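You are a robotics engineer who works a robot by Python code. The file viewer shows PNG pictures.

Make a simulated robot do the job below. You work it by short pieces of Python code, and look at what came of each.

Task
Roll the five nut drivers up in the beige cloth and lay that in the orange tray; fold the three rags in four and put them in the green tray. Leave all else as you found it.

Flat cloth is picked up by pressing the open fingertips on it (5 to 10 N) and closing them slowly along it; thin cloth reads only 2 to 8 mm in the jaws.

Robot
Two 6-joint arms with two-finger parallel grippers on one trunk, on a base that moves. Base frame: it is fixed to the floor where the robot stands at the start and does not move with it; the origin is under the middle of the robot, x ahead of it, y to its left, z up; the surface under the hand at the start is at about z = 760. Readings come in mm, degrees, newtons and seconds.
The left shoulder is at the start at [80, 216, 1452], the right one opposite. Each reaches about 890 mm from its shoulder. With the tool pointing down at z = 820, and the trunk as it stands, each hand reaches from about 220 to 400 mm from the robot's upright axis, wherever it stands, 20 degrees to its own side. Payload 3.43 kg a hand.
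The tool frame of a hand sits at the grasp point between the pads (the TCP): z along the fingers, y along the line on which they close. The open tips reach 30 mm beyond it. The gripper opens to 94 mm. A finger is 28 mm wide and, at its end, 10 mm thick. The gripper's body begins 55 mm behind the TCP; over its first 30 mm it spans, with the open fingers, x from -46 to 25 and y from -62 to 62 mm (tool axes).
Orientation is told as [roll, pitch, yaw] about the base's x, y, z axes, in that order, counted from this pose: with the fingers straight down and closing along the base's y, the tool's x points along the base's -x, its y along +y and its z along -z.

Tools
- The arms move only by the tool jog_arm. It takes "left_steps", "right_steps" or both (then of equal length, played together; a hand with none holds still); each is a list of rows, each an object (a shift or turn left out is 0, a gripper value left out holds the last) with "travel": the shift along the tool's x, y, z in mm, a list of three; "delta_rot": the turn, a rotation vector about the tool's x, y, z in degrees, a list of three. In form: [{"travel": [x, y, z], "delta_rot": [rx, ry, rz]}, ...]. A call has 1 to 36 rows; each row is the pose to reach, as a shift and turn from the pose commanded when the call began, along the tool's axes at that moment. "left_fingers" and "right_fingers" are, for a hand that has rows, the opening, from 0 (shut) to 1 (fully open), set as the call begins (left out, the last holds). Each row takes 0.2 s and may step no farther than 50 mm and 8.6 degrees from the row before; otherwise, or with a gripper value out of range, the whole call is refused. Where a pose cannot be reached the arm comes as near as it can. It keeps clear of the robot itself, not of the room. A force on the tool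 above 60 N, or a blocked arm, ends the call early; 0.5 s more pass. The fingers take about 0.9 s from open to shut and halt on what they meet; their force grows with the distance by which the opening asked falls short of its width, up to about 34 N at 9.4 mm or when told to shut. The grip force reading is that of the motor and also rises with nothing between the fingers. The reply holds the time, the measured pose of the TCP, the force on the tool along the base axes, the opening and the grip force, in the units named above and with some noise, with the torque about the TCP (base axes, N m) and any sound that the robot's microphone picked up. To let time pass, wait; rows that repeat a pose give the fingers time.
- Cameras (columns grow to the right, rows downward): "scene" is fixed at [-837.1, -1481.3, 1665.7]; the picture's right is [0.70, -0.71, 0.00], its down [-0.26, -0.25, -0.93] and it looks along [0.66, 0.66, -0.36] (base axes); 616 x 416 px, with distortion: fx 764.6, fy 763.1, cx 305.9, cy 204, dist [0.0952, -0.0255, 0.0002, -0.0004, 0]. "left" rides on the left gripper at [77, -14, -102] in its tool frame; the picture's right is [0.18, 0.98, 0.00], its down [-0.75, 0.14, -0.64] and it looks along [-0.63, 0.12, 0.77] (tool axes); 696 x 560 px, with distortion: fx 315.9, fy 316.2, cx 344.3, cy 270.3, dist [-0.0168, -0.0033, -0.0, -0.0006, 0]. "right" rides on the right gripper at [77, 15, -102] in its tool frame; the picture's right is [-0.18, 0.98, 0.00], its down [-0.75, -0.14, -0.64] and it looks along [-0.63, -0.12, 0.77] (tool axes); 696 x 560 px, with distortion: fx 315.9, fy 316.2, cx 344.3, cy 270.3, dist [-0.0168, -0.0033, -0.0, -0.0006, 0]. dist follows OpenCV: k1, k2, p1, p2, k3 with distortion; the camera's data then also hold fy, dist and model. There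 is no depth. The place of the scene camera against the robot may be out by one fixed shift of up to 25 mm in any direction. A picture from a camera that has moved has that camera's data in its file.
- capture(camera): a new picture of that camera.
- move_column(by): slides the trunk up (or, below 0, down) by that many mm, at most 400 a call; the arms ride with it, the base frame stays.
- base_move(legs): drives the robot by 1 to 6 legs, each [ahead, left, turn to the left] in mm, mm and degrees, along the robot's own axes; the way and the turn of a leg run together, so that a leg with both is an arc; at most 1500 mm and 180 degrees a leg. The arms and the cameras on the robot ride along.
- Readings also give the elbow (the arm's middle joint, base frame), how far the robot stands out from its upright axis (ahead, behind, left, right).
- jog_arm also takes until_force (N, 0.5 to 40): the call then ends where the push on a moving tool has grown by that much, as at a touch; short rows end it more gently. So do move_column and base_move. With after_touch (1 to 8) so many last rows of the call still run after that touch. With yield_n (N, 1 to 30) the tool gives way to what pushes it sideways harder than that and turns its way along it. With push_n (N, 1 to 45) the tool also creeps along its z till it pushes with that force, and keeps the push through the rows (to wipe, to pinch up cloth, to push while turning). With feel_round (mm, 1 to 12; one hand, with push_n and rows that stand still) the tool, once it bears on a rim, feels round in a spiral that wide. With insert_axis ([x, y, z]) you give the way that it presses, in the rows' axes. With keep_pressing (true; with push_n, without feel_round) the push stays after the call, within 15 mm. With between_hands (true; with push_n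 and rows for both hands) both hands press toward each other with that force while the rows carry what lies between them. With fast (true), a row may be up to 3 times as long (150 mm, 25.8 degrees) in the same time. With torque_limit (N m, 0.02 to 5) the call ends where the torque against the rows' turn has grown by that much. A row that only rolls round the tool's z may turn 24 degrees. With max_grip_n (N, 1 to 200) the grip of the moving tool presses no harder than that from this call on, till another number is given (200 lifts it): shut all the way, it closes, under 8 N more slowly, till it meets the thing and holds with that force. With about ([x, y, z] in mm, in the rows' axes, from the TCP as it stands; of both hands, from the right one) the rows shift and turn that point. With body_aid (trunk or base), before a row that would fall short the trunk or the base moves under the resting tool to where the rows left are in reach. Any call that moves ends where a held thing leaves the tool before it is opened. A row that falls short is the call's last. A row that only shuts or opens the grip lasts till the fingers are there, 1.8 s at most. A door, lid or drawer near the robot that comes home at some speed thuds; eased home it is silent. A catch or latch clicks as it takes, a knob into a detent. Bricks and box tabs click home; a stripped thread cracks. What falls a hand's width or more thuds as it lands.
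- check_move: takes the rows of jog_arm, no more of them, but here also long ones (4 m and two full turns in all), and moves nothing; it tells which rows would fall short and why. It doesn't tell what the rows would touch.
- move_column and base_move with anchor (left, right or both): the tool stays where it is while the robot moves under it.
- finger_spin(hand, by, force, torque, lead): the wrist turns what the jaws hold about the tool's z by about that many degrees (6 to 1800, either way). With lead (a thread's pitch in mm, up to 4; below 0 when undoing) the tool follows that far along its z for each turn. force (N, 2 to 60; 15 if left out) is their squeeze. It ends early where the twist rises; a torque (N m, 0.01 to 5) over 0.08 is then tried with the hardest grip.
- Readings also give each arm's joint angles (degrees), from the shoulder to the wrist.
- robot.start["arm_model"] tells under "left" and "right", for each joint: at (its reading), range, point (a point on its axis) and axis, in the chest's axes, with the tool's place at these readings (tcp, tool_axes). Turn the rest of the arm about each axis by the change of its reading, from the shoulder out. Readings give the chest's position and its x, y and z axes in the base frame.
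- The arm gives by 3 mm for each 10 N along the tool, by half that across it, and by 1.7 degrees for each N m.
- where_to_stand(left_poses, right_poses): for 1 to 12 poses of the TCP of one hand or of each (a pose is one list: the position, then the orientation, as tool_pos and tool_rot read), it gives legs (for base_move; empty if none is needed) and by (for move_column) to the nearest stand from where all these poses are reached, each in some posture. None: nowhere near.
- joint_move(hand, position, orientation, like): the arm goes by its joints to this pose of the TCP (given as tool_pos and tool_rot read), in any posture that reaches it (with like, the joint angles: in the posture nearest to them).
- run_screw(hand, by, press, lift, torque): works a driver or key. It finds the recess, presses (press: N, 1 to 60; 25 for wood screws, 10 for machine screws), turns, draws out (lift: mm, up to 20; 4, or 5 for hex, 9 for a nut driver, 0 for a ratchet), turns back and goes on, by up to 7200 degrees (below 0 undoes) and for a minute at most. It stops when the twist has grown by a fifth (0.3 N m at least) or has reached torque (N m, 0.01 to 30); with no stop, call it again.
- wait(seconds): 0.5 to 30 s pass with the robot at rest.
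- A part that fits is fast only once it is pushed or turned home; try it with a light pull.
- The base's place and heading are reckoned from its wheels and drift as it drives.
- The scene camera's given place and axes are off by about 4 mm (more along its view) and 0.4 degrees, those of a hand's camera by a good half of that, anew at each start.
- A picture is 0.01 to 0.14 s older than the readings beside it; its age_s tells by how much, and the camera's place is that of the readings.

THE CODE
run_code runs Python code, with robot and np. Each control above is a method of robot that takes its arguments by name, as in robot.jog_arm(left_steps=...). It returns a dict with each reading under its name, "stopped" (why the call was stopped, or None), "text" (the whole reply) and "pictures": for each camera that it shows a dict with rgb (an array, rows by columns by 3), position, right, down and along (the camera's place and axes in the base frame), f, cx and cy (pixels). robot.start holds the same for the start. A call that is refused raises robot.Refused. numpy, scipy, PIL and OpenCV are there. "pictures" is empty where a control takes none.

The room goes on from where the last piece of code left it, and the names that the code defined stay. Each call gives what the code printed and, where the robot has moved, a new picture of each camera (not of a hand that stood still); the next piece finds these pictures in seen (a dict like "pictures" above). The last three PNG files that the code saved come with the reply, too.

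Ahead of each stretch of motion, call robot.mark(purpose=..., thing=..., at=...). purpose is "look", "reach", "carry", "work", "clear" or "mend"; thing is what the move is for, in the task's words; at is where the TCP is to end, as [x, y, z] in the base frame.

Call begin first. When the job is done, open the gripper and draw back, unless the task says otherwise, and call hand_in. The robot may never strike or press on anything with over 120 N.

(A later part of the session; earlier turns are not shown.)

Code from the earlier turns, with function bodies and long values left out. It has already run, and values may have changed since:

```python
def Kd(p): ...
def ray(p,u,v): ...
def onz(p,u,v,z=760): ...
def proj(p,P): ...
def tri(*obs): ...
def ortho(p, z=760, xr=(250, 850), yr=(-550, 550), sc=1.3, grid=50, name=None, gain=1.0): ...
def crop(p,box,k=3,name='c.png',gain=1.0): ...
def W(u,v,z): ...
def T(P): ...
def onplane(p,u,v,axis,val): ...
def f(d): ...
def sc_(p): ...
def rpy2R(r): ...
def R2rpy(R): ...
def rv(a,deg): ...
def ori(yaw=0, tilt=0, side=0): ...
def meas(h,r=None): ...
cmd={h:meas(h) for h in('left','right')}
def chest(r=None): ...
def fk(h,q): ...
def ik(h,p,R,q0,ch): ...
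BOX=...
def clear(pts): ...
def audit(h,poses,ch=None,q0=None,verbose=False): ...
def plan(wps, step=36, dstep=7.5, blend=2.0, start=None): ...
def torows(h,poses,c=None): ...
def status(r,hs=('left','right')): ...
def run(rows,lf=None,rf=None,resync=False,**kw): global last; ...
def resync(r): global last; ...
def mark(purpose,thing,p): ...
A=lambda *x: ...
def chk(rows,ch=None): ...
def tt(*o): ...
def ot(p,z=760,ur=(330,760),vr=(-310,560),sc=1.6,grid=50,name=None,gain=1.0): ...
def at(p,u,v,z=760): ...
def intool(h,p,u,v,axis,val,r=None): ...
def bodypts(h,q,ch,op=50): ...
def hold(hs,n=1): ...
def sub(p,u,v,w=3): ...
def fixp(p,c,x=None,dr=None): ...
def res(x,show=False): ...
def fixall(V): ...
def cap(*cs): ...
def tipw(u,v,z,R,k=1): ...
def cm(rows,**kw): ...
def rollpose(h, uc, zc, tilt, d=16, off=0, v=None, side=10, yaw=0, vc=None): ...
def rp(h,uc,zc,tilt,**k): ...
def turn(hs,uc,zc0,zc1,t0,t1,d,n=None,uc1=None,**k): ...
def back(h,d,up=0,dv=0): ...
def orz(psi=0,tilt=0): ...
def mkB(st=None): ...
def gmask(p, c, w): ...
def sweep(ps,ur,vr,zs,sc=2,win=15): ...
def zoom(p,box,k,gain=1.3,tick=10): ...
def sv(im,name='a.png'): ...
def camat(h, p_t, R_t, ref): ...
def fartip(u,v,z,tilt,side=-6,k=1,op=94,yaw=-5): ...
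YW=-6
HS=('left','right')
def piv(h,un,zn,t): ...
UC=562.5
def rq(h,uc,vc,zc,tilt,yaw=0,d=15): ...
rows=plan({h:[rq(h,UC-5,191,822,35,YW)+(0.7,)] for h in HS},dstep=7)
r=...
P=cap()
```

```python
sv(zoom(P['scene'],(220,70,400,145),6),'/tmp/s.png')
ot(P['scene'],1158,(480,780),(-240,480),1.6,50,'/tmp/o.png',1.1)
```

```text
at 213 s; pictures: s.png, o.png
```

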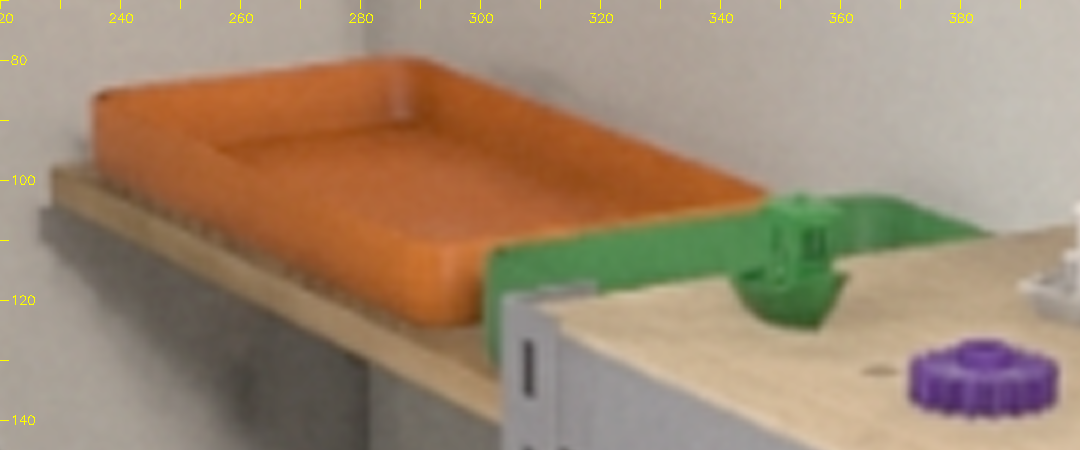

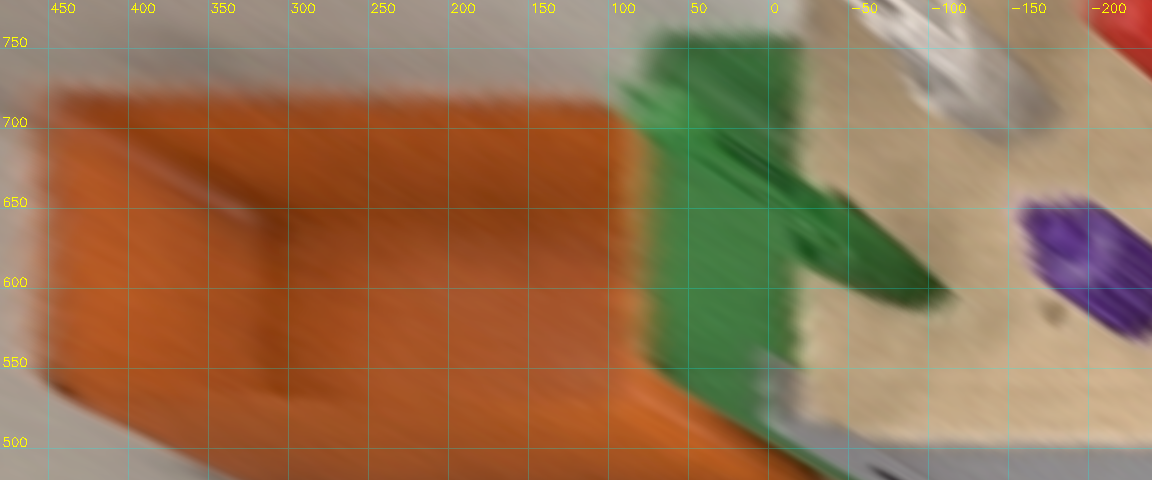

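```python
def rb(h,uc,vc,zc,tilt,yaw=0,bank=0,k=1):
    p,R=rq(h,uc,vc,zc,tilt,yaw);B=rv([1,0,0],-bank);c=A(uc,vc,zc)
    return c+B@(p-c),B@R,k
for h in HS: print(rb(h,393.5,191.5,943,35,-6)[0],cmd[h][0])
BOX['trays']=([520,95,1122],[800,450,1160]);BOX['gtray']=([520,-200,1122],[800,90,1182])
rows=plan({h:[rb(h,415,215,1030,35,-3,6,.8),rb(h,430,255,1170,37,0,6,.8),rb(h,470,268,1232,38,0,6,.8),rb(h,520,268,1236,38,0,6,.8)] for h in HS},blend=3)
chk(rows)
if cm(rows):
    mark('carry','beige cloth roll',rows['left'][-1][0])
    run(rows)
    P=cap()
    crop(P['scene'],(150,20,390,180),5,'/tmp/s.png')
```

```text
[391.  249.2 955.2] [389.3 249.4 955.4]
[379.1 134.5 954.9] [378.4 134.4 956. ]
left rows 16 ikerr 0.0 limit margin(deg,joint,row) (np.float64(9.9), 5, 12) maxdq 5 {} qend [   9.4   18.3    0.   123.    16.8 -103.9  -89.5]
right rows 16 ikerr 0.0 limit margin(deg,joint,row) (np.float64(13.5), 5, 11) maxdq 5 {} qend [-40.7  34.1   0.   98.5 -19.1 -98.7 -63.8]
every row is in reach
t 216.5 stopped: None
  left tcp [ 510.3  327.  1242.4] dcmd [-0.5  1.   0.7] dang 0.2 F [-2.4  0.7 -1.9] w 36.5 gf 21.3
  right tcp [ 511.3  211.1 1254.8] dcmd [ 0.2 -0.2  1.3] dang 0.3 F [ 1.4 -1.2  1.3] w 24.6 gf 18.6
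  | left joints allow a turn about the tool's z of: [80.0, -260.0] / right joints allow a turn about the tool's z of: [230.0, -100.0] / stops so far: 1, the hardest at 110 N
at 216 s; pictures: scene, right, left, s.png
```

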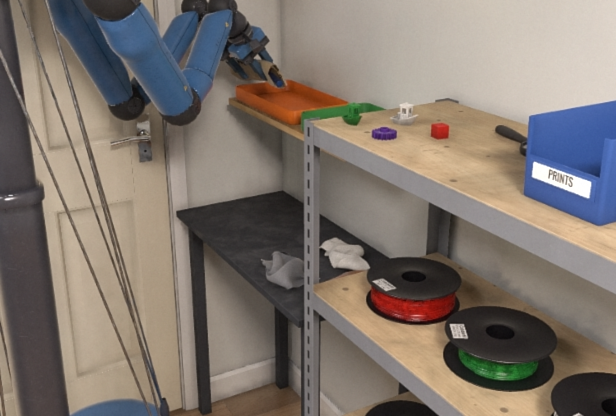

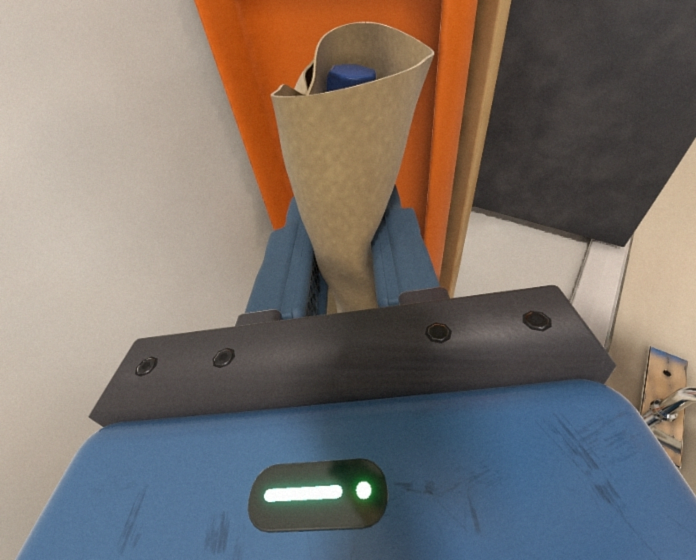

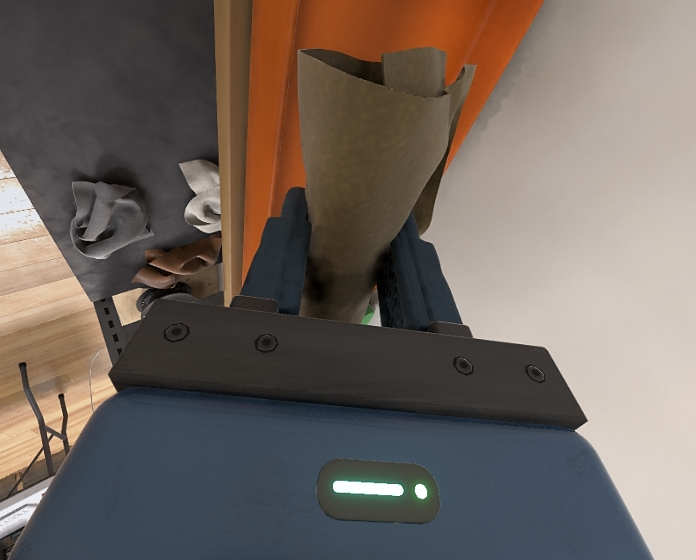

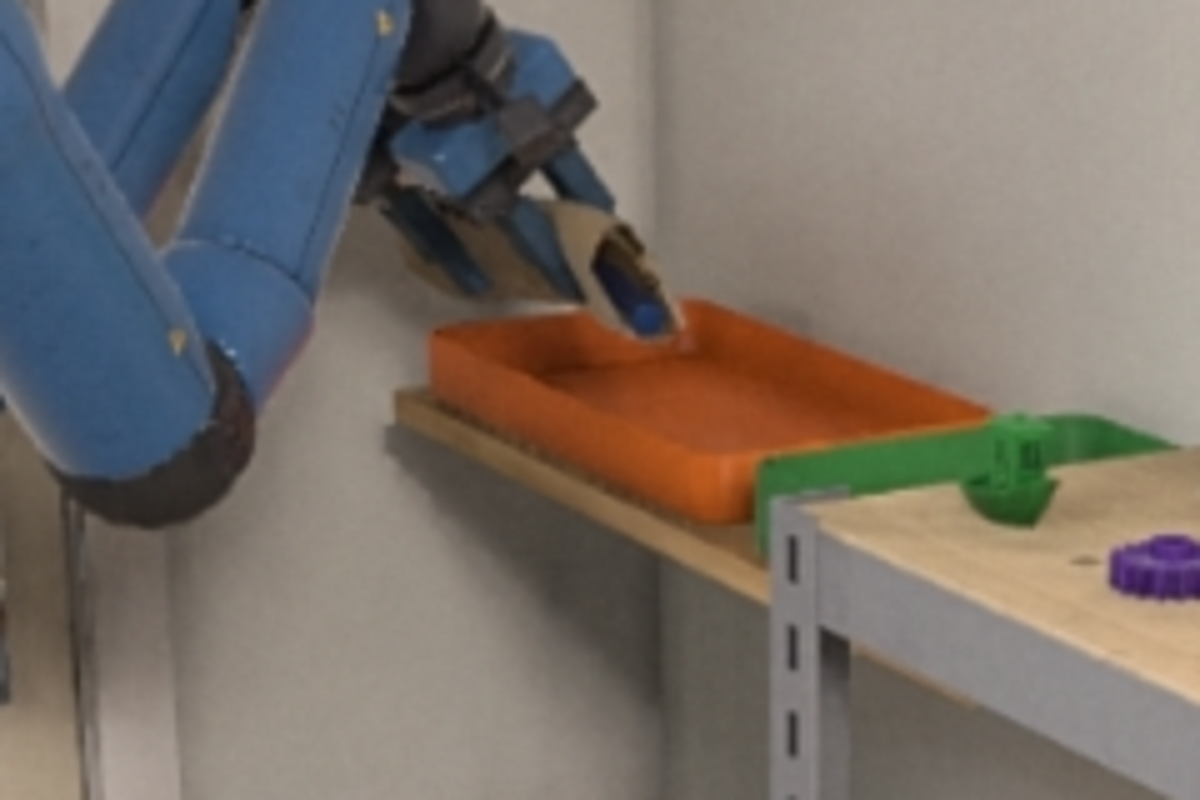

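```python
P_tr=P
for z in (1155,1160,1165,1170):
    print('z',z)
    print('  front R',at(P['right'],443,2,z),at(P['right'],432,150,z),'L',at(P['left'],300,2,z),at(P['left'],276,190,z),'S',at(P['scene'],240,88.5,z),at(P['scene'],286,109.5,z))
    print('  back  R',at(P['right'],196,2,z),at(P['right'],274,226,z),'L',at(P['left'],542,2,z),at(P['left'],450,164,z),'S',at(P['scene'],294,80.5,z),at(P['scene'],346,101.5,z))
    print('  leftend S',at(P['scene'],245,84.3,z),at(P['scene'],280,80,z),' rightend S',at(P['scene'],298,110,z),at(P['scene'],340,103.5,z))
print('floor left S',at(P['scene'],262,94.3,1124),at(P['scene'],284,91,1124),'bottom outer right',at(P['scene'],297,124.3,1121))
ot(P['right'],1163,(480,780),(60,500),2.2,50,'/tmp/r.png',1.1)
ot(P['left'],1163,(480,780),(60,500),2.2,50,'/tmp/l.png',1.1)
crop(P['left'],(40,130,260,310),5,'/tmp/c.png',1.2)
```

```text
z 1155
  front R [ 521.9  146.4 1155. ] [ 523.   215.2 1155. ] L [ 529.7  390.2 1155. ] [ 527.9  292.4 1155. ] S [ 536.3  418.4 1155. ] [ 530.3  123.3 1155. ]
  back  R [ 711.   135.4 1155. ] [ 714.6  341.1 1155. ] L [ 720.7  410.7 1155. ] [ 721.2  278.8 1155. ] S [ 733.4  437.5 1155. ] [ 719.9  118.5 1155. ]
  leftend S [ 575.4  464.1 1155. ] [ 698.9  466.2 1155. ]  rightend S [ 555.5  102.3 1155. ] [ 692.6  107.2 1155. ]
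z 1160
  front R [ 519.7  145.8 1160. ] [ 520.7  212.5 1160. ] L [ 526.6  391.4 1160. ] [ 524.9  297.  1160. ] S [ 526.5  397.9 1160. ] [ 520.6  105.8 1160. ]
  back  R [ 703.2  135.1 1160. ] [ 706.6  334.7 1160. ] L [ 710.9  411.1 1160. ] [ 711.4  283.8 1160. ] S [ 721.6  416.8 1160. ] [ 708.3  101.  1160. ]
  leftend S [ 565.2  443.1 1160. ] [ 687.6  445.2 1160. ]  rightend S [ 545.5   84.9 1160. ] [ 681.3   89.8 1160. ]
z 1165
  front R [ 517.4  145.2 1165. ] [ 518.4  209.9 1165. ] L [ 523.4  392.6 1165. ] [ 521.8  301.6 1165. ] S [ 516.8  377.4 1165. ] [ 510.9   88.2 1165. ]
  back  R [ 695.4  134.8 1165. ] [ 698.7  328.4 1165. ] L [ 701.1  411.6 1165. ] [ 701.6  288.9 1165. ] S [ 709.9  396.1 1165. ] [ 696.7   83.5 1165. ]
  leftend S [ 555.1  422.1 1165. ] [ 676.2  424.2 1165. ]  rightend S [ 535.6   67.6 1165. ] [ 670.    72.3 1165. ]
z 1170
  front R [ 515.2  144.6 1170. ] [ 516.1  207.3 1170. ] L [ 520.3  393.8 1170. ] [ 518.8  306.2 1170. ] S [ 507.   356.9 1170. ] [ 501.3   70.6 1170. ]
  back  R [ 687.5  134.6 1170. ] [ 690.7  322.  1170. ] L [ 691.4  412.1 1170. ] [ 691.8  294.  1170. ] S [ 698.2  375.4 1170. ] [ 685.1   66.  1170. ]
  leftend S [ 545.   401.2 1170. ] [ 664.8  403.2 1170. ]  rightend S [ 525.7   50.2 1170. ] [ 658.7   54.9 1170. ]
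floor left S [ 619.7  437.9 1124. ] [ 700.7  444.1 1124. ] bottom outer right [ 542.8   85.9 1121. ]
at 216 s; pictures: r.png, l.png, c.png
```

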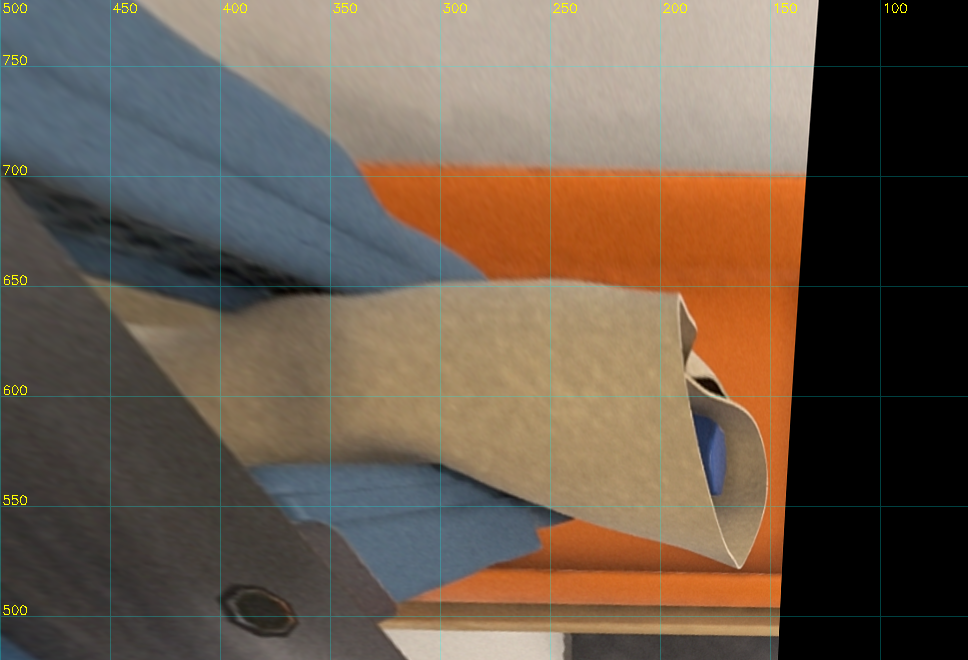

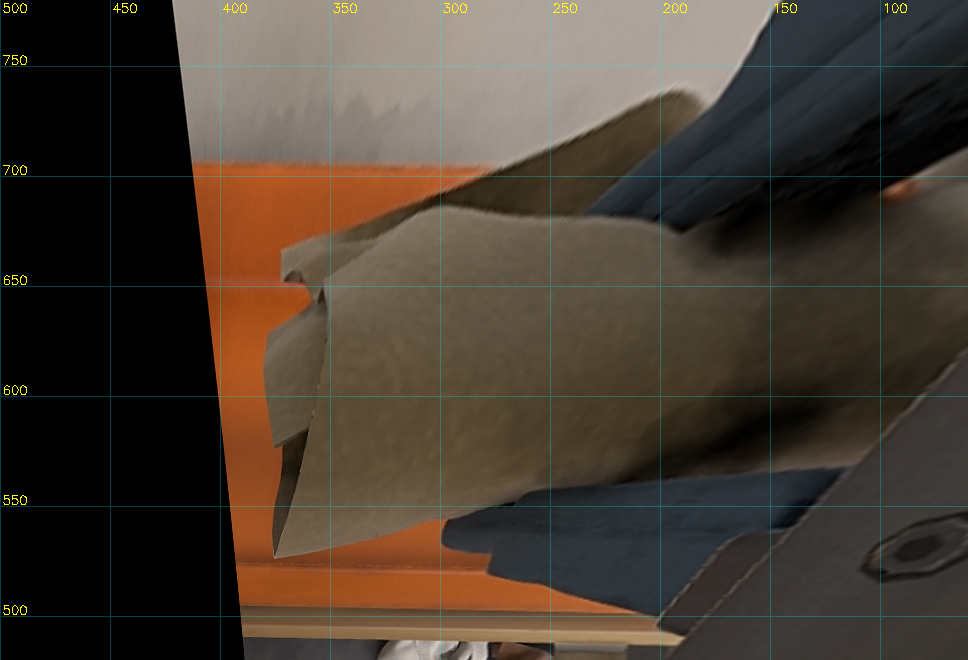

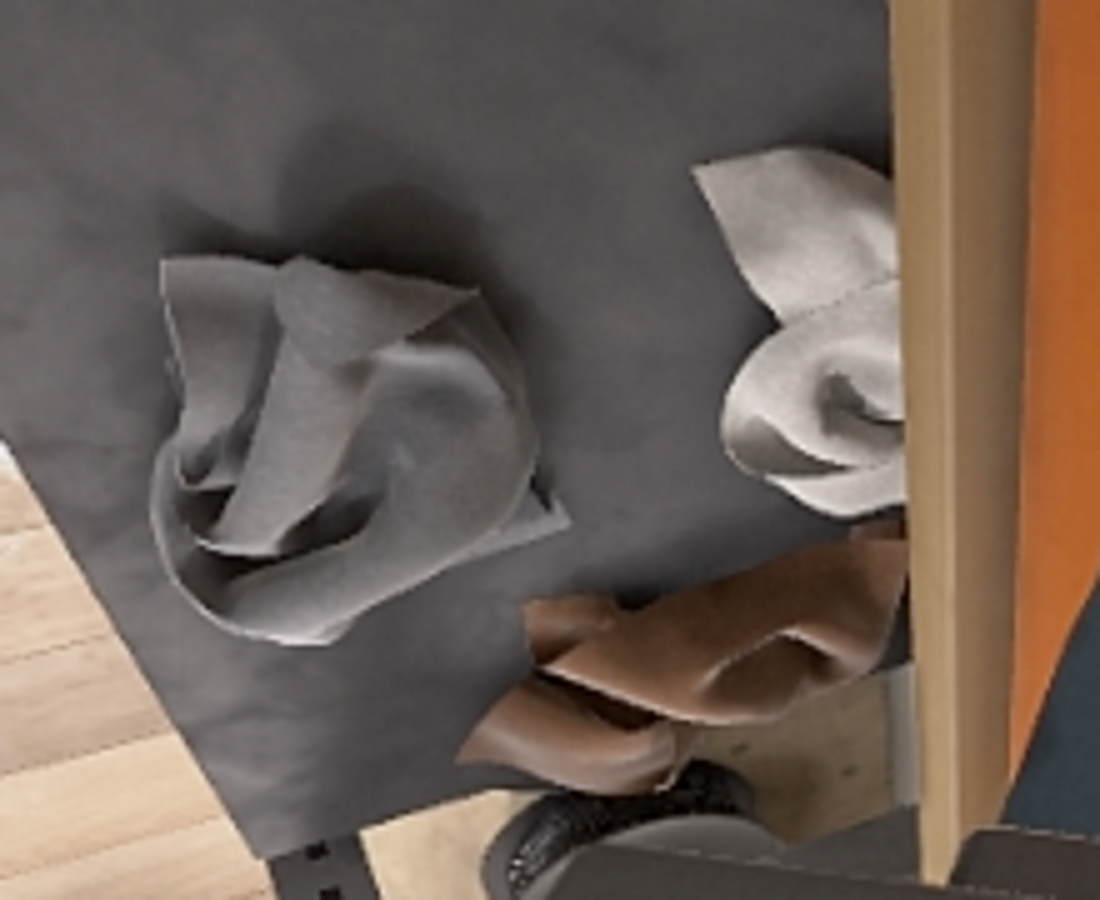

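```python
BOX['trays']=([520,85,1122],[526,445,1162])
a=plan({h:[rb(h,578,262,1225,28,0,5,.7),rb(h,586,261,1188,20,0,3,.6)] for h in HS},blend=2)
b={h:[rb(h,u,261,z,t,0,k)[:2] for u,z,t,k in[(590,1182,19,2.5),(598,1175,18,2),(607,1169,17,1.5),(615,1163,16,1),(621,1158,15,.5),(624,1154,14,0),(625,1152,14,0)]] for h in HS}
chk({h:a[h]+b[h] for h in HS})
if cm({h:a[h]+b[h] for h in HS}):
    mark('carry','beige cloth roll',b['left'][-1][0])
    r=run(a)
    if not r['stopped']: run(b,until_force=7)
    P=cap()
    crop(P['scene'],(200,30,380,150),6,'/tmp/s.png')
```

```text
left rows 14 ikerr 0.0 limit margin(deg,joint,row) (np.float64(6.5), 5, 6) maxdq 6 {'trays': 57} qend [   3.8   39.8    0.    77.4    7.  -103.5  -91.9]
right rows 14 ikerr 0.0 limit margin(deg,joint,row) (np.float64(16.0), 5, 1) maxdq 6 {'trays': 56, 'gtray': 48} qend [-27.9  54.3   0.   49.    2.5 -86.3 -63.4]
every row is in reach
t 219.1 stopped: None
  left tcp [ 580.2  318.8 1198.9] dcmd [-0.7  0.1 -0. ] dang 0.4 F [-1.7  1.6  1.4] w 36.2 gf 21.3
  right tcp [ 580.8  203.1 1205.5] dcmd [-0.2 -0.4  0.8] dang 0.4 F [ 2.8 -2.2 -0.4] w 24.6 gf 18.0
  | left joints allow a turn about the tool's z of: [80.0, -260.0] / right joints allow a turn about the tool's z of: [230.0, -110.0] / stops so far: 1, the hardest at 110 N
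t 222.2 stopped: stopped in row 7 (right hand): the force on the tool changed by as much as was asked; the commanded pose now lies on the row's line, as far along as the tool got
  left tcp [ 619.4  318.7 1169.4] dcmd [-2.   0.5  3. ] dang 0.3 F [-3.1  1.5  0.7] w 34.5 gf 18.2
  right tcp [ 619.9  202.2 1171.5] dcmd [-1.6 -0.6  5.4] dang 0.6 F [ 1.9 -0.4  3.3] w 21.5 gf 18.4
  | left joints allow a turn about the tool's z of: [80.0, -260.0] / right joints allow a turn about the tool's z of: [230.0, -110.0] / stops so far: 1, the hardest at 110 N / stopped in row 7 (right hand): the force on the tool changed by as much as was asked; the commanded pose now lies on the row's line, as far along as the tool got
at 222 s; pictures: scene, right, left, s.png
```

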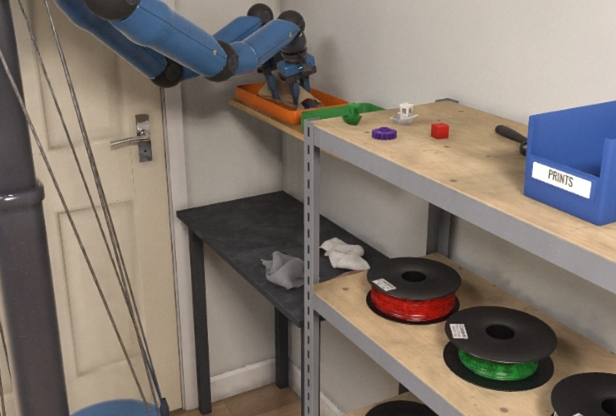

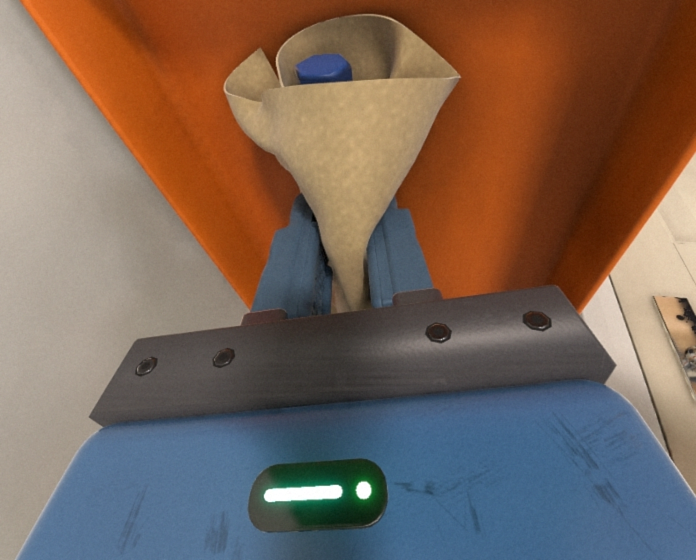

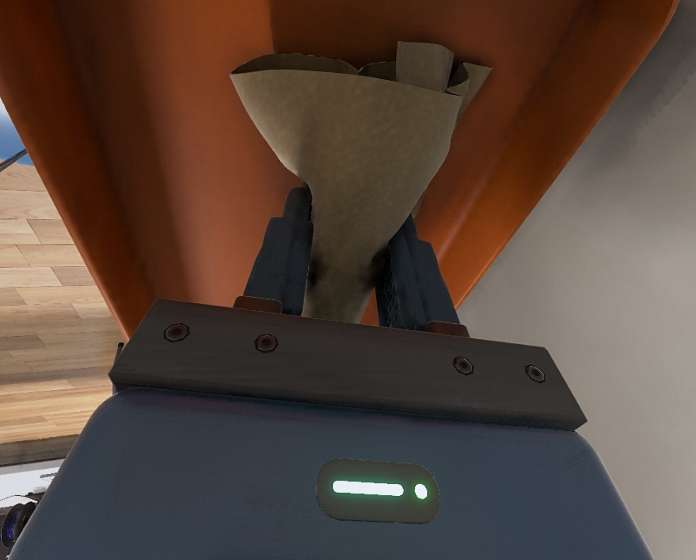

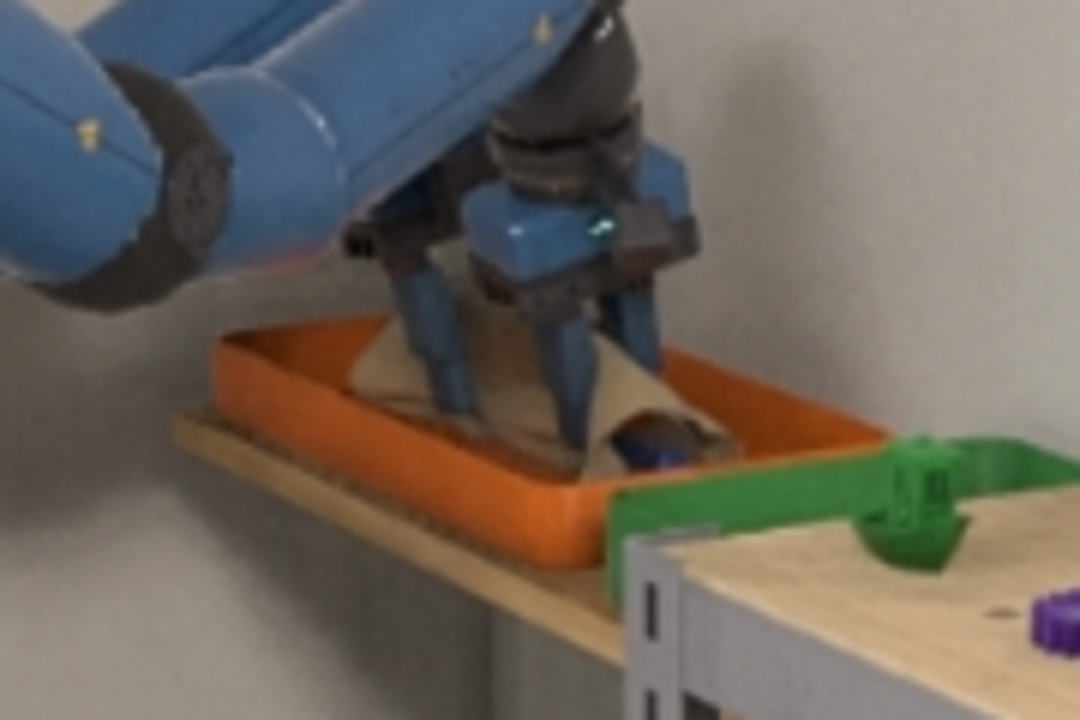

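```python
mark('clear','beige cloth roll',rb('left',600,261,1225,22)[0])
run(hold(HS,2),lf=46,rf=38,max_grip_n=200)
run(hold(HS,1),lf=60,rf=56)
rows=plan({h:[(back(h,30),cmd[h][1],.45),rb(h,603,261,1225,22,0,0,.7)] for h in HS},blend=1.5)
chk(rows)
run(rows)
P=cap()
crop(P['scene'],(200,30,380,150),6,'/tmp/s.png');crop(P['left'],(0,0,696,400),1.6,'/tmp/l.png',1.3);crop(P['right'],(0,0,696,400),1.6,'/tmp/r.png',1.2)
```

```text
t 228.2 stopped: None
  left tcp [ 619.9  318.7 1168.8] dcmd [ 0.5  0.  -0.6] dang 0.1 F [0.4 0.9 2.1] w 45.8 gf 0.9
  right tcp [ 619.   202.1 1170.3] dcmd [-0.9 -0.1 -1.2] dang 0.7 F [-2.  -1.6  1.2] w 38.3 gf 0.0
  | left joints allow a turn about the tool's z of: [80.0, -260.0] / right joints allow a turn about the tool's z of: [230.0, -110.0] / stops so far: 1, the hardest at 110 N
t 228.9 stopped: None
  left tcp [ 619.6  318.1 1169.3] dcmd [ 0.2 -0.6 -0.1] dang 0.1 F [0.1 1.7 1.7] w 59.7 gf 0.5
  right tcp [ 619.3  202.3 1169.9] dcmd [-0.5  0.1 -1.6] dang 0.7 F [-1.  -1.8  1.3] w 56.3 gf 0.0
  | left joints allow a turn about the tool's z of: [80.0, -260.0] / right joints allow a turn about the tool's z of: [230.0, -110.0] / stops so far: 1, the hardest at 110 N
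left rows 6 ikerr 0.0 limit margin(deg,joint,row) (np.float64(4.4), 5, 5) maxdq 5 {} qend [   4.2   37.3    0.    95.     8.  -110.6  -90.9]
right rows 6 ikerr 0.0 limit margin(deg,joint,row) (np.float64(18.4), 5, 5) maxdq 6 {'gtray': 56} qend [-30.2  48.8   0.   71.9  -1.9 -96.6 -62.6]
t 230.8 stopped: None
  left tcp [ 597.7  318.2 1238.2] dcmd [ 0.3  0.1 -0.6] dang 0.2 F [-0.8  0.6  2.6] w 59.7 gf 0.1
  right tcp [ 597.8  202.7 1237. ] dcmd [ 0.2 -0.1 -1.5] dang 0.8 F [-0.8 -1.3  0.6] w 56.3 gf 0.2
  | left joints allow a turn about the tool's z of: [80.0, -260.0] / right joints allow a turn about the tool's z of: [230.0, -110.0] / stops so far: 1, the hardest at 110 N
at 231 s; pictures: scene, right, left, s.png, l.png, r.png
```

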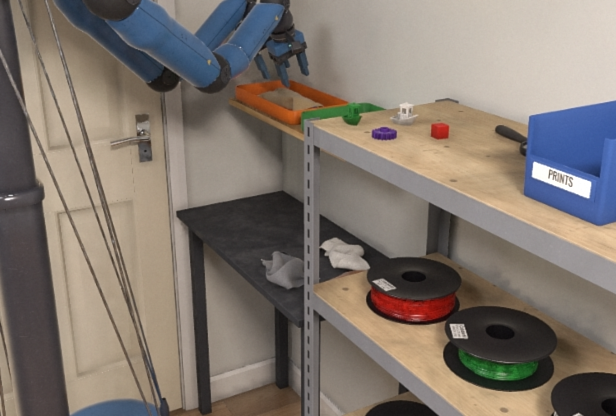

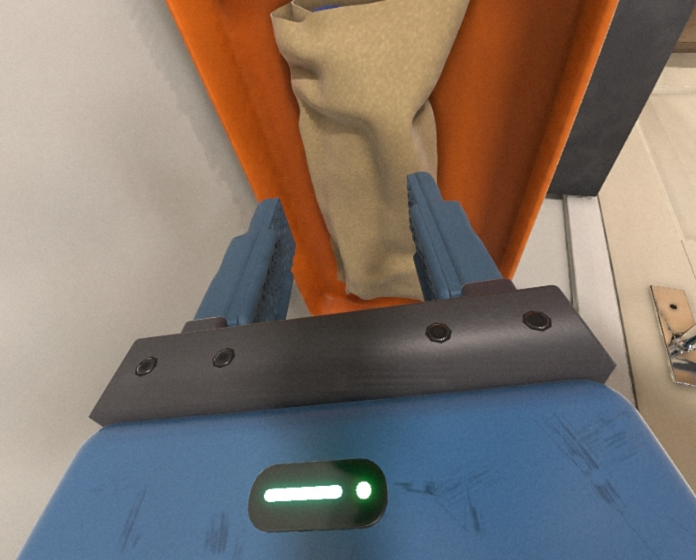

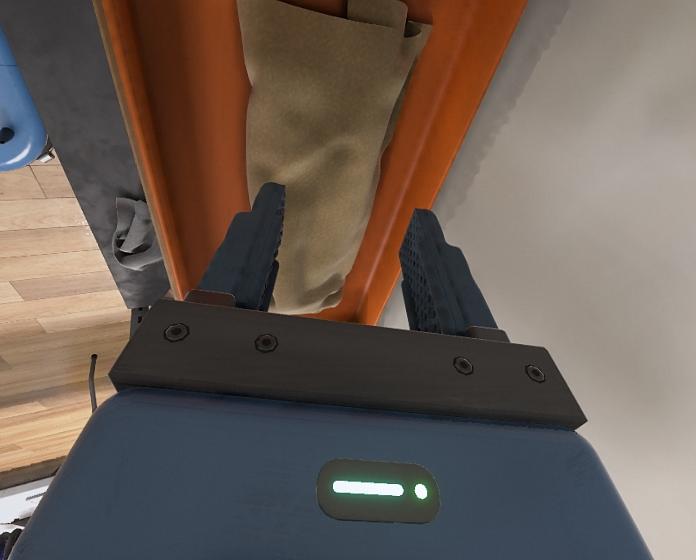

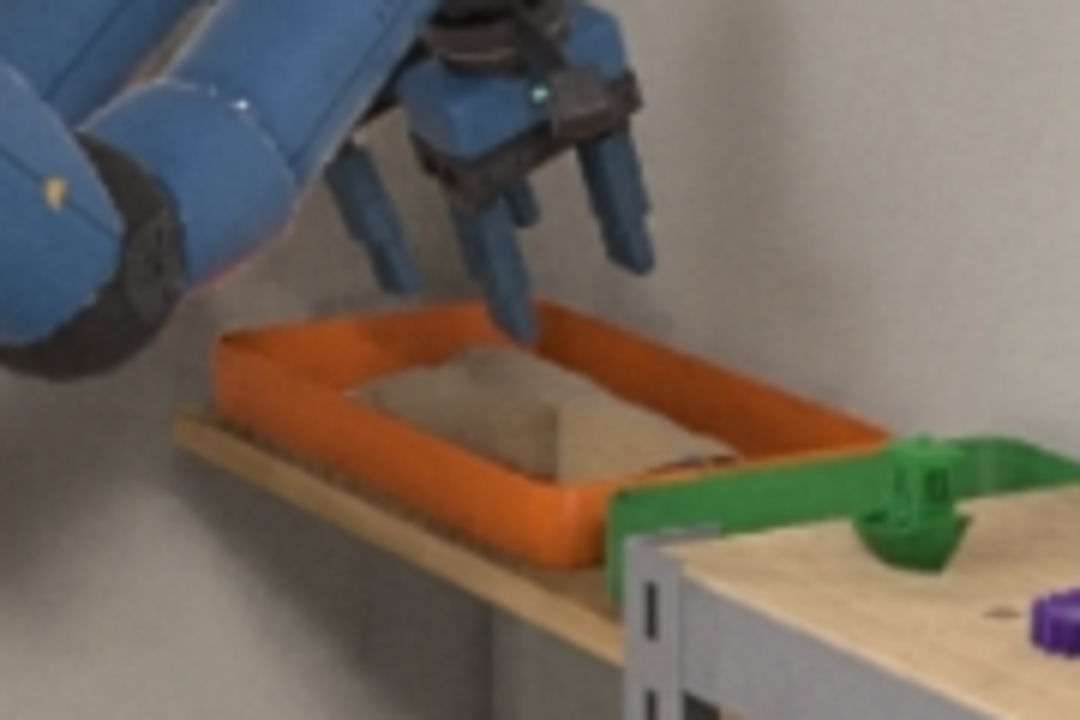

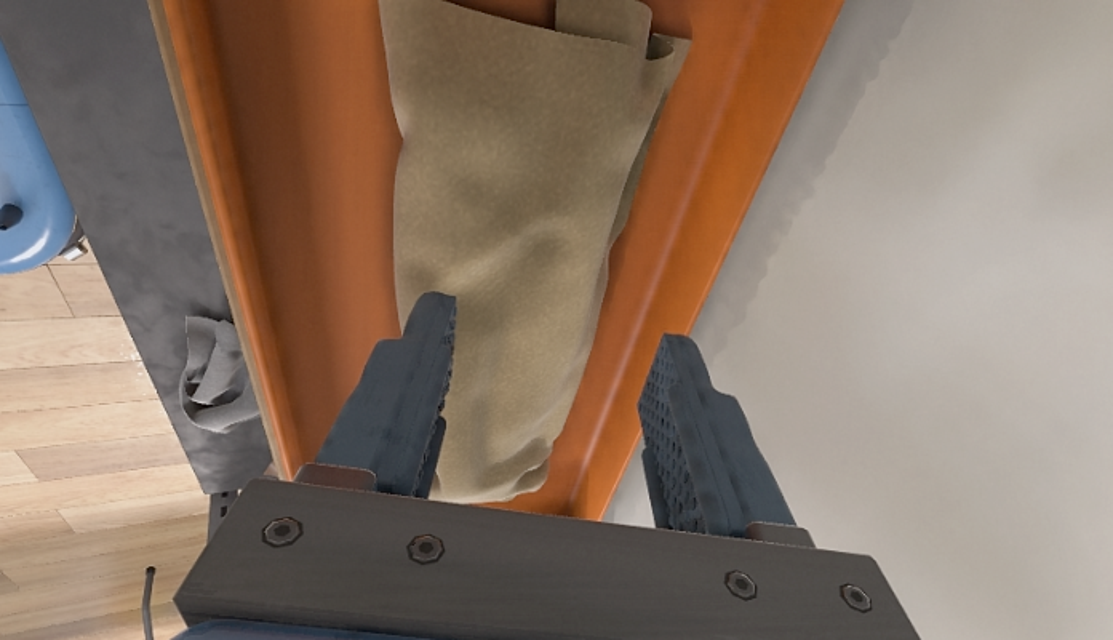

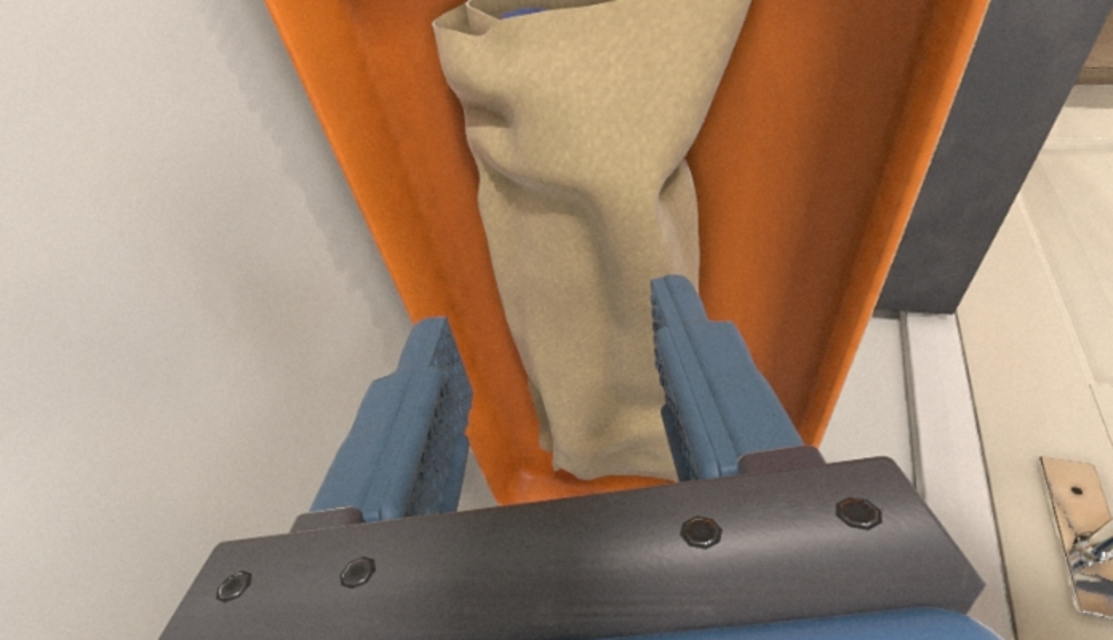

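```python
P_done=P
BOX['trays']=([520,85,1122],[800,445,1162])
wp={'left':[(A(520,320,1250),ori(-65,35,-4)),(A(430,270,1240),ori(0,42,0))],
    'right':[(A(520,130,1262),ori(65,32,4)),(A(440,-40,1262),ori(0,36,0))]}
rows=plan(wp,step=42,dstep=8);chk(rows)
if cm(rows):
    mark('clear','beige cloth roll',rows['right'][-1][0])
    run(rows,lf=40,rf=40)
    P=cap();P_gt=P
    crop(P['left'],(0,0,696,400),1.6,'/tmp/l.png',1.1);crop(P['right'],(0,0,696,400),1.6,'/tmp/r.png',1.1)
```

```text
left rows 14 ikerr 0.0 limit margin(deg,joint,row) (np.float64(4.3), 5, 0) maxdq 8 {} qend [  -6.8    5.7    0.   140.3   -4.8 -104.1    4. ]
right rows 14 ikerr 0.0 limit margin(deg,joint,row) (np.float64(-0.7), 5, 13) maxdq 10 {} qend [ -16.    15.7    0.   135.4  -10.2 -115.7    8.4]
every row is in reach
t 234.2 stopped: None
  left tcp [ 430.   270.3 1239.3] dcmd [-0.   0.3 -0.7] dang 0.5 F [1.8 0.5 2.7] w 39.7 gf 0.0
  right tcp [ 442.   -41.7 1260.3] dcmd [ 2.  -1.7 -1.7] dang 0.4 F [ 2.4 -0.3  0.5] w 40.3 gf 0.0
  | left joints allow a turn about the tool's z of: [170.0, -160.0] / right joints allow a turn about the tool's z of: [0.0, 0.0] / stops so far: 1, the hardest at 110 N
at 234 s; pictures: scene, right, left, l.png, r.png
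```

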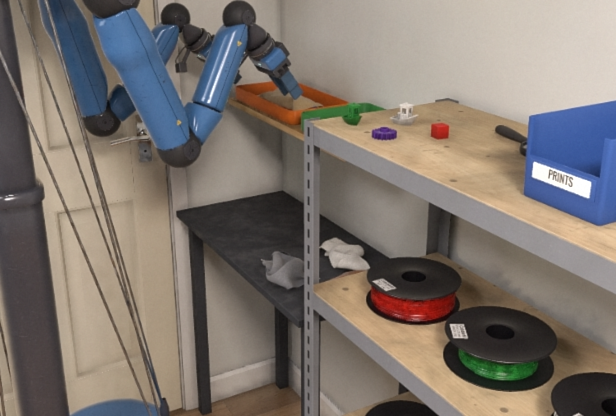

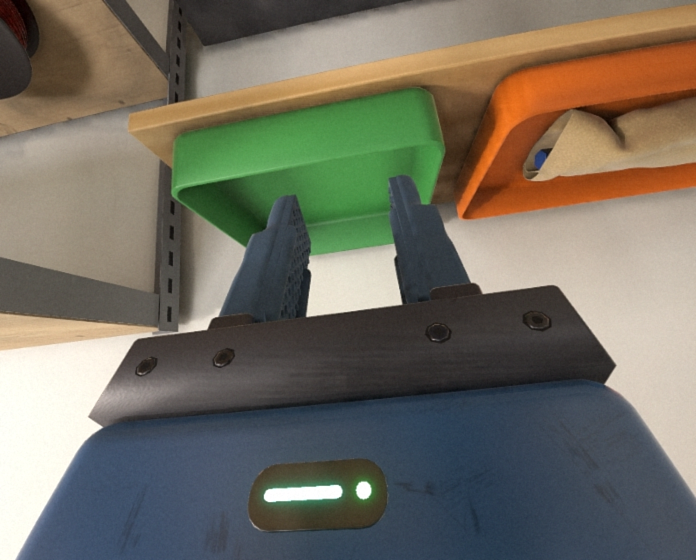

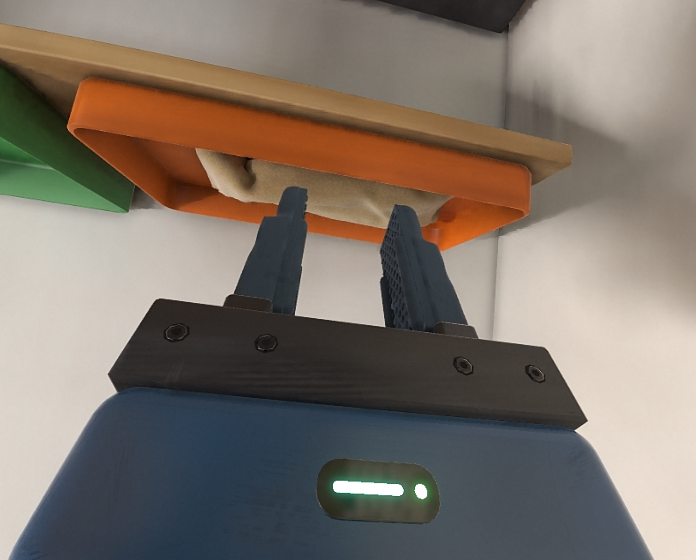

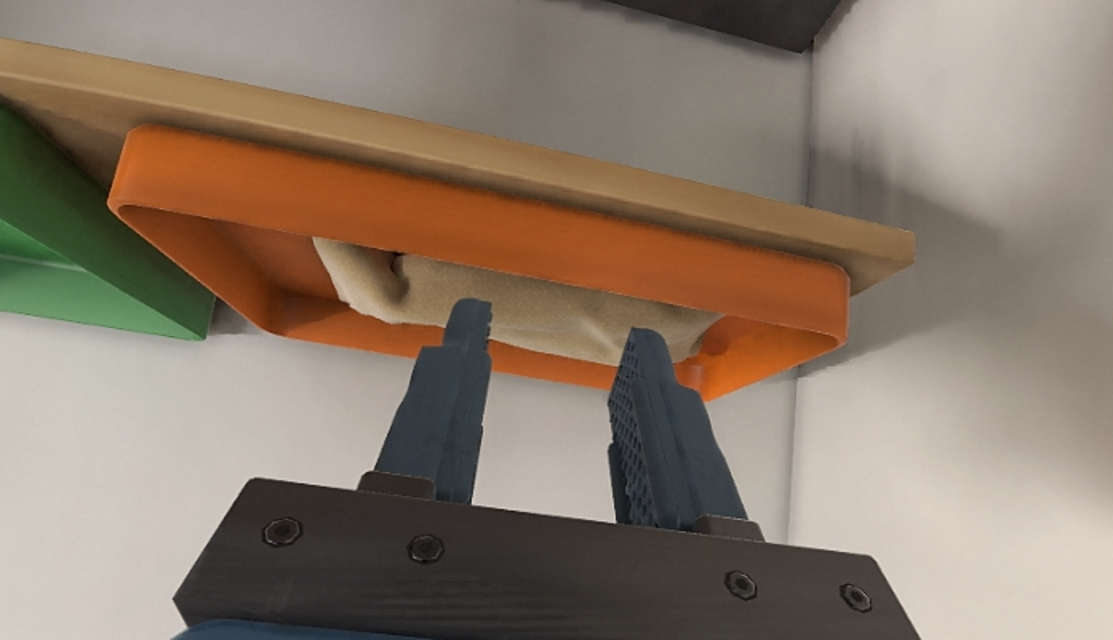

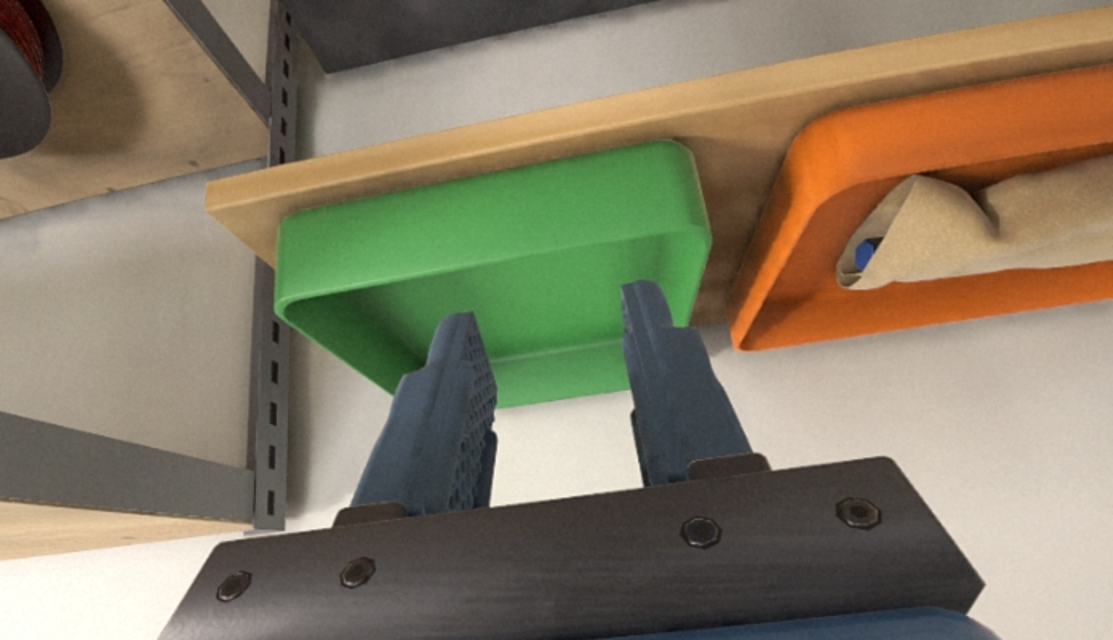

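```python
print('FL rim',tt((P['right'],440,143),(P_tr['scene'],302.5,112)))
print('BL rim',tt((P['left'],128,211),(P_tr['scene'],366,102.5)))
for z in (1170,1175,1180):
    print(z,'front',at(P['right'],425,141,z),at(P['right'],190,185,z),'left',at(P['right'],444,155,z),at(P['right'],432,202,z),'right',at(P['right'],175,199,z),at(P['right'],245,247,z),'back',at(P['right'],315,254,z),at(P['right'],390,245,z),'Lcam back',at(P['left'],2,195,z),at(P['left'],120,212,z))
print('bottom front',at(P['right'],415,87,1121),at(P['right'],183,133,1121))
print('blue',tt((P['right'],541,160),(P_done['right'],325,7)))
ot(P['right'],1175,(480,780),(-240,300),2,50,'/tmp/r.png',1.1)
crop(P['right'],(490,80,696,220),5,'/tmp/c.png',1.1)
```

```text
FL rim (array([ 521.5,   22.4, 1169.1]), [3.8, 0.9])
BL rim (array([ 718.4,   19.7, 1169.7]), [2.4, 1.1])
1170 front [ 510.3   10.9 1170. ] [ 509.3 -157.9 1170. ] left [ 531.3   26.5 1170. ] [ 609.6   26.8 1170. ] right [ 523.5 -180.2 1170. ] [ 647.9 -181.8 1170. ] back [ 713.4 -114.6 1170. ] [ 724.1  -15.  1170. ] Lcam back [ 721.1 -134.1 1170. ] [ 716.1   11.3 1170. ]
1175 front [ 502.9    9.3 1175. ] [ 501.9 -152.8 1175. ] left [ 523.1   24.3 1175. ] [ 598.3   24.6 1175. ] right [ 515.6 -174.3 1175. ] [ 635.2 -175.8 1175. ] back [ 698.  -111.3 1175. ] [ 708.4  -15.5 1175. ] Lcam back [ 698.4 -113.  1175. ] [ 693.6   24.5 1175. ]
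1180 front [ 495.5    7.7 1180. ] [ 494.6 -147.8 1180. ] left [ 514.9   22.1 1180. ] [ 587.1   22.4 1180. ] right [ 507.7 -168.4 1180. ] [ 622.4 -169.9 1180. ] back [ 682.7 -107.9 1180. ] [ 692.7  -16.1 1180. ] Lcam back [ 675.7  -91.9 1180. ] [ 671.2   37.7 1180. ]
bottom front [ 515.7   12.9 1121. ] [ 512.6 -166.8 1121. ]
blue (array([ 633.9,  145.3, 1133.4]), [1.9, 3.9])
at 234 s; pictures: r.png, c.png
```

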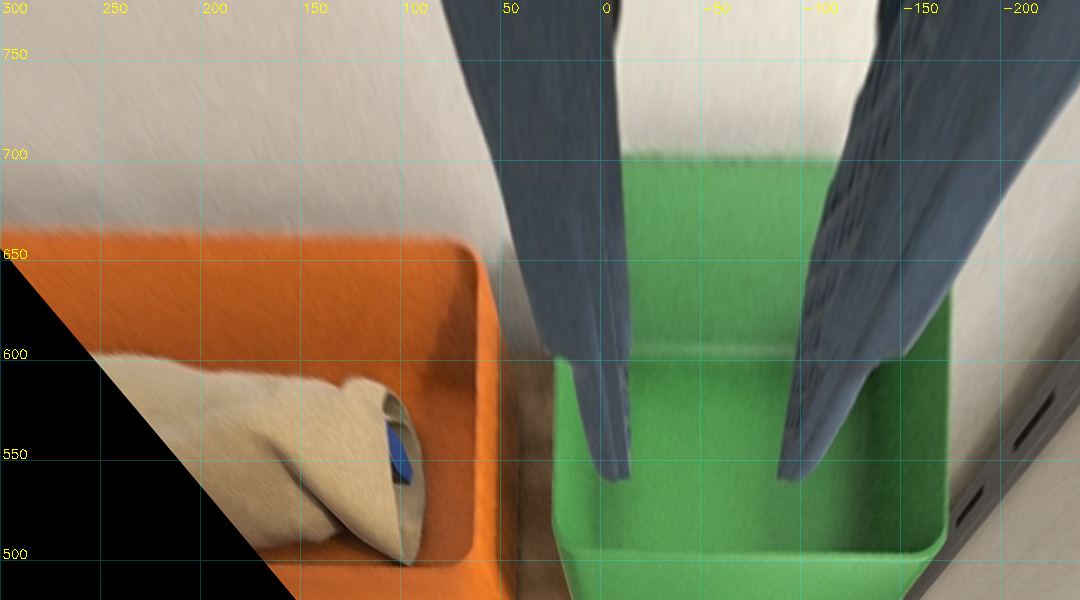

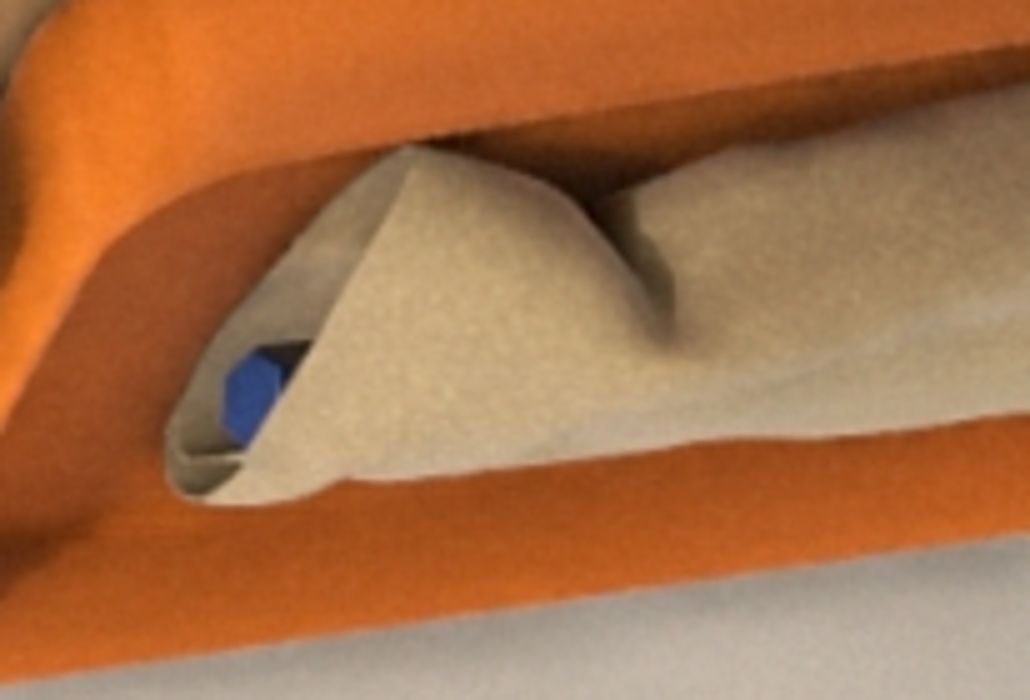

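```python
BOX['gtray']=([511,-185,1122],[725,28,1170]);BOX['trays']=([520,80,1122],[712,445,1162])
mark('reach','grey rag',(430,-20,900))
r=robot.move_column(by=-200);resync(r)
wp={'left':[(A(430,190,900),ori(-50,12,0))],'right':[(A(425,-40,900),ori(0,4,0))]}
rows=plan(wp,step=42,dstep=8);chk(rows)
if cm(rows):
    run(rows)
    P=cap();P_g0=P
    crop(P['left'],(0,0,696,400),1.6,'/tmp/l.png',1.1);crop(P['right'],(0,0,696,400),1.6,'/tmp/r.png',1.1)
```

```text
t 237.2 stopped: None
  left tcp [ 429.1  270.  1040.2] dcmd [0. 0. 0.] dang 0.0 F [-0.7  1.1  3.2] w 39.7 gf 0.0
  right tcp [ 441.6  -40.9 1061.2] dcmd [0. 0. 0.] dang 0.0 F [ 1.  -1.9  1.4] w 40.3 gf 0.0
  | stops so far: 1, the hardest at 110 N
  base [-64.4  88. ] -15.3 chest [ -67.8   89.  1307. ]
left rows 10 ikerr 0.0 limit margin(deg,joint,row) (np.float64(3.5), 5, 9) maxdq 5 {} qend [ -16.7   10.9    0.   112.1   -3.7 -111.5  -34.7]
right rows 10 ikerr 0.0 limit margin(deg,joint,row) (np.float64(-3.8), 5, 9) maxdq 4 {'shelf': 54} qend [ -12.5   13.7    0.   109.    -1.  -118.8   11.8]
right hand would fall short: row 3, 4, 5, 6, 7, 8, 9, 10 (row 3: joint 5 at its end (1 is at the shoulder); short by 19.0 mm and 4.0 degrees; the last pose is in reach with the trunk moved by 50.0 mm; with body_aid the robot looks for a place from which the rows are in reach)
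at 237 s; pictures: scene, right, left
```

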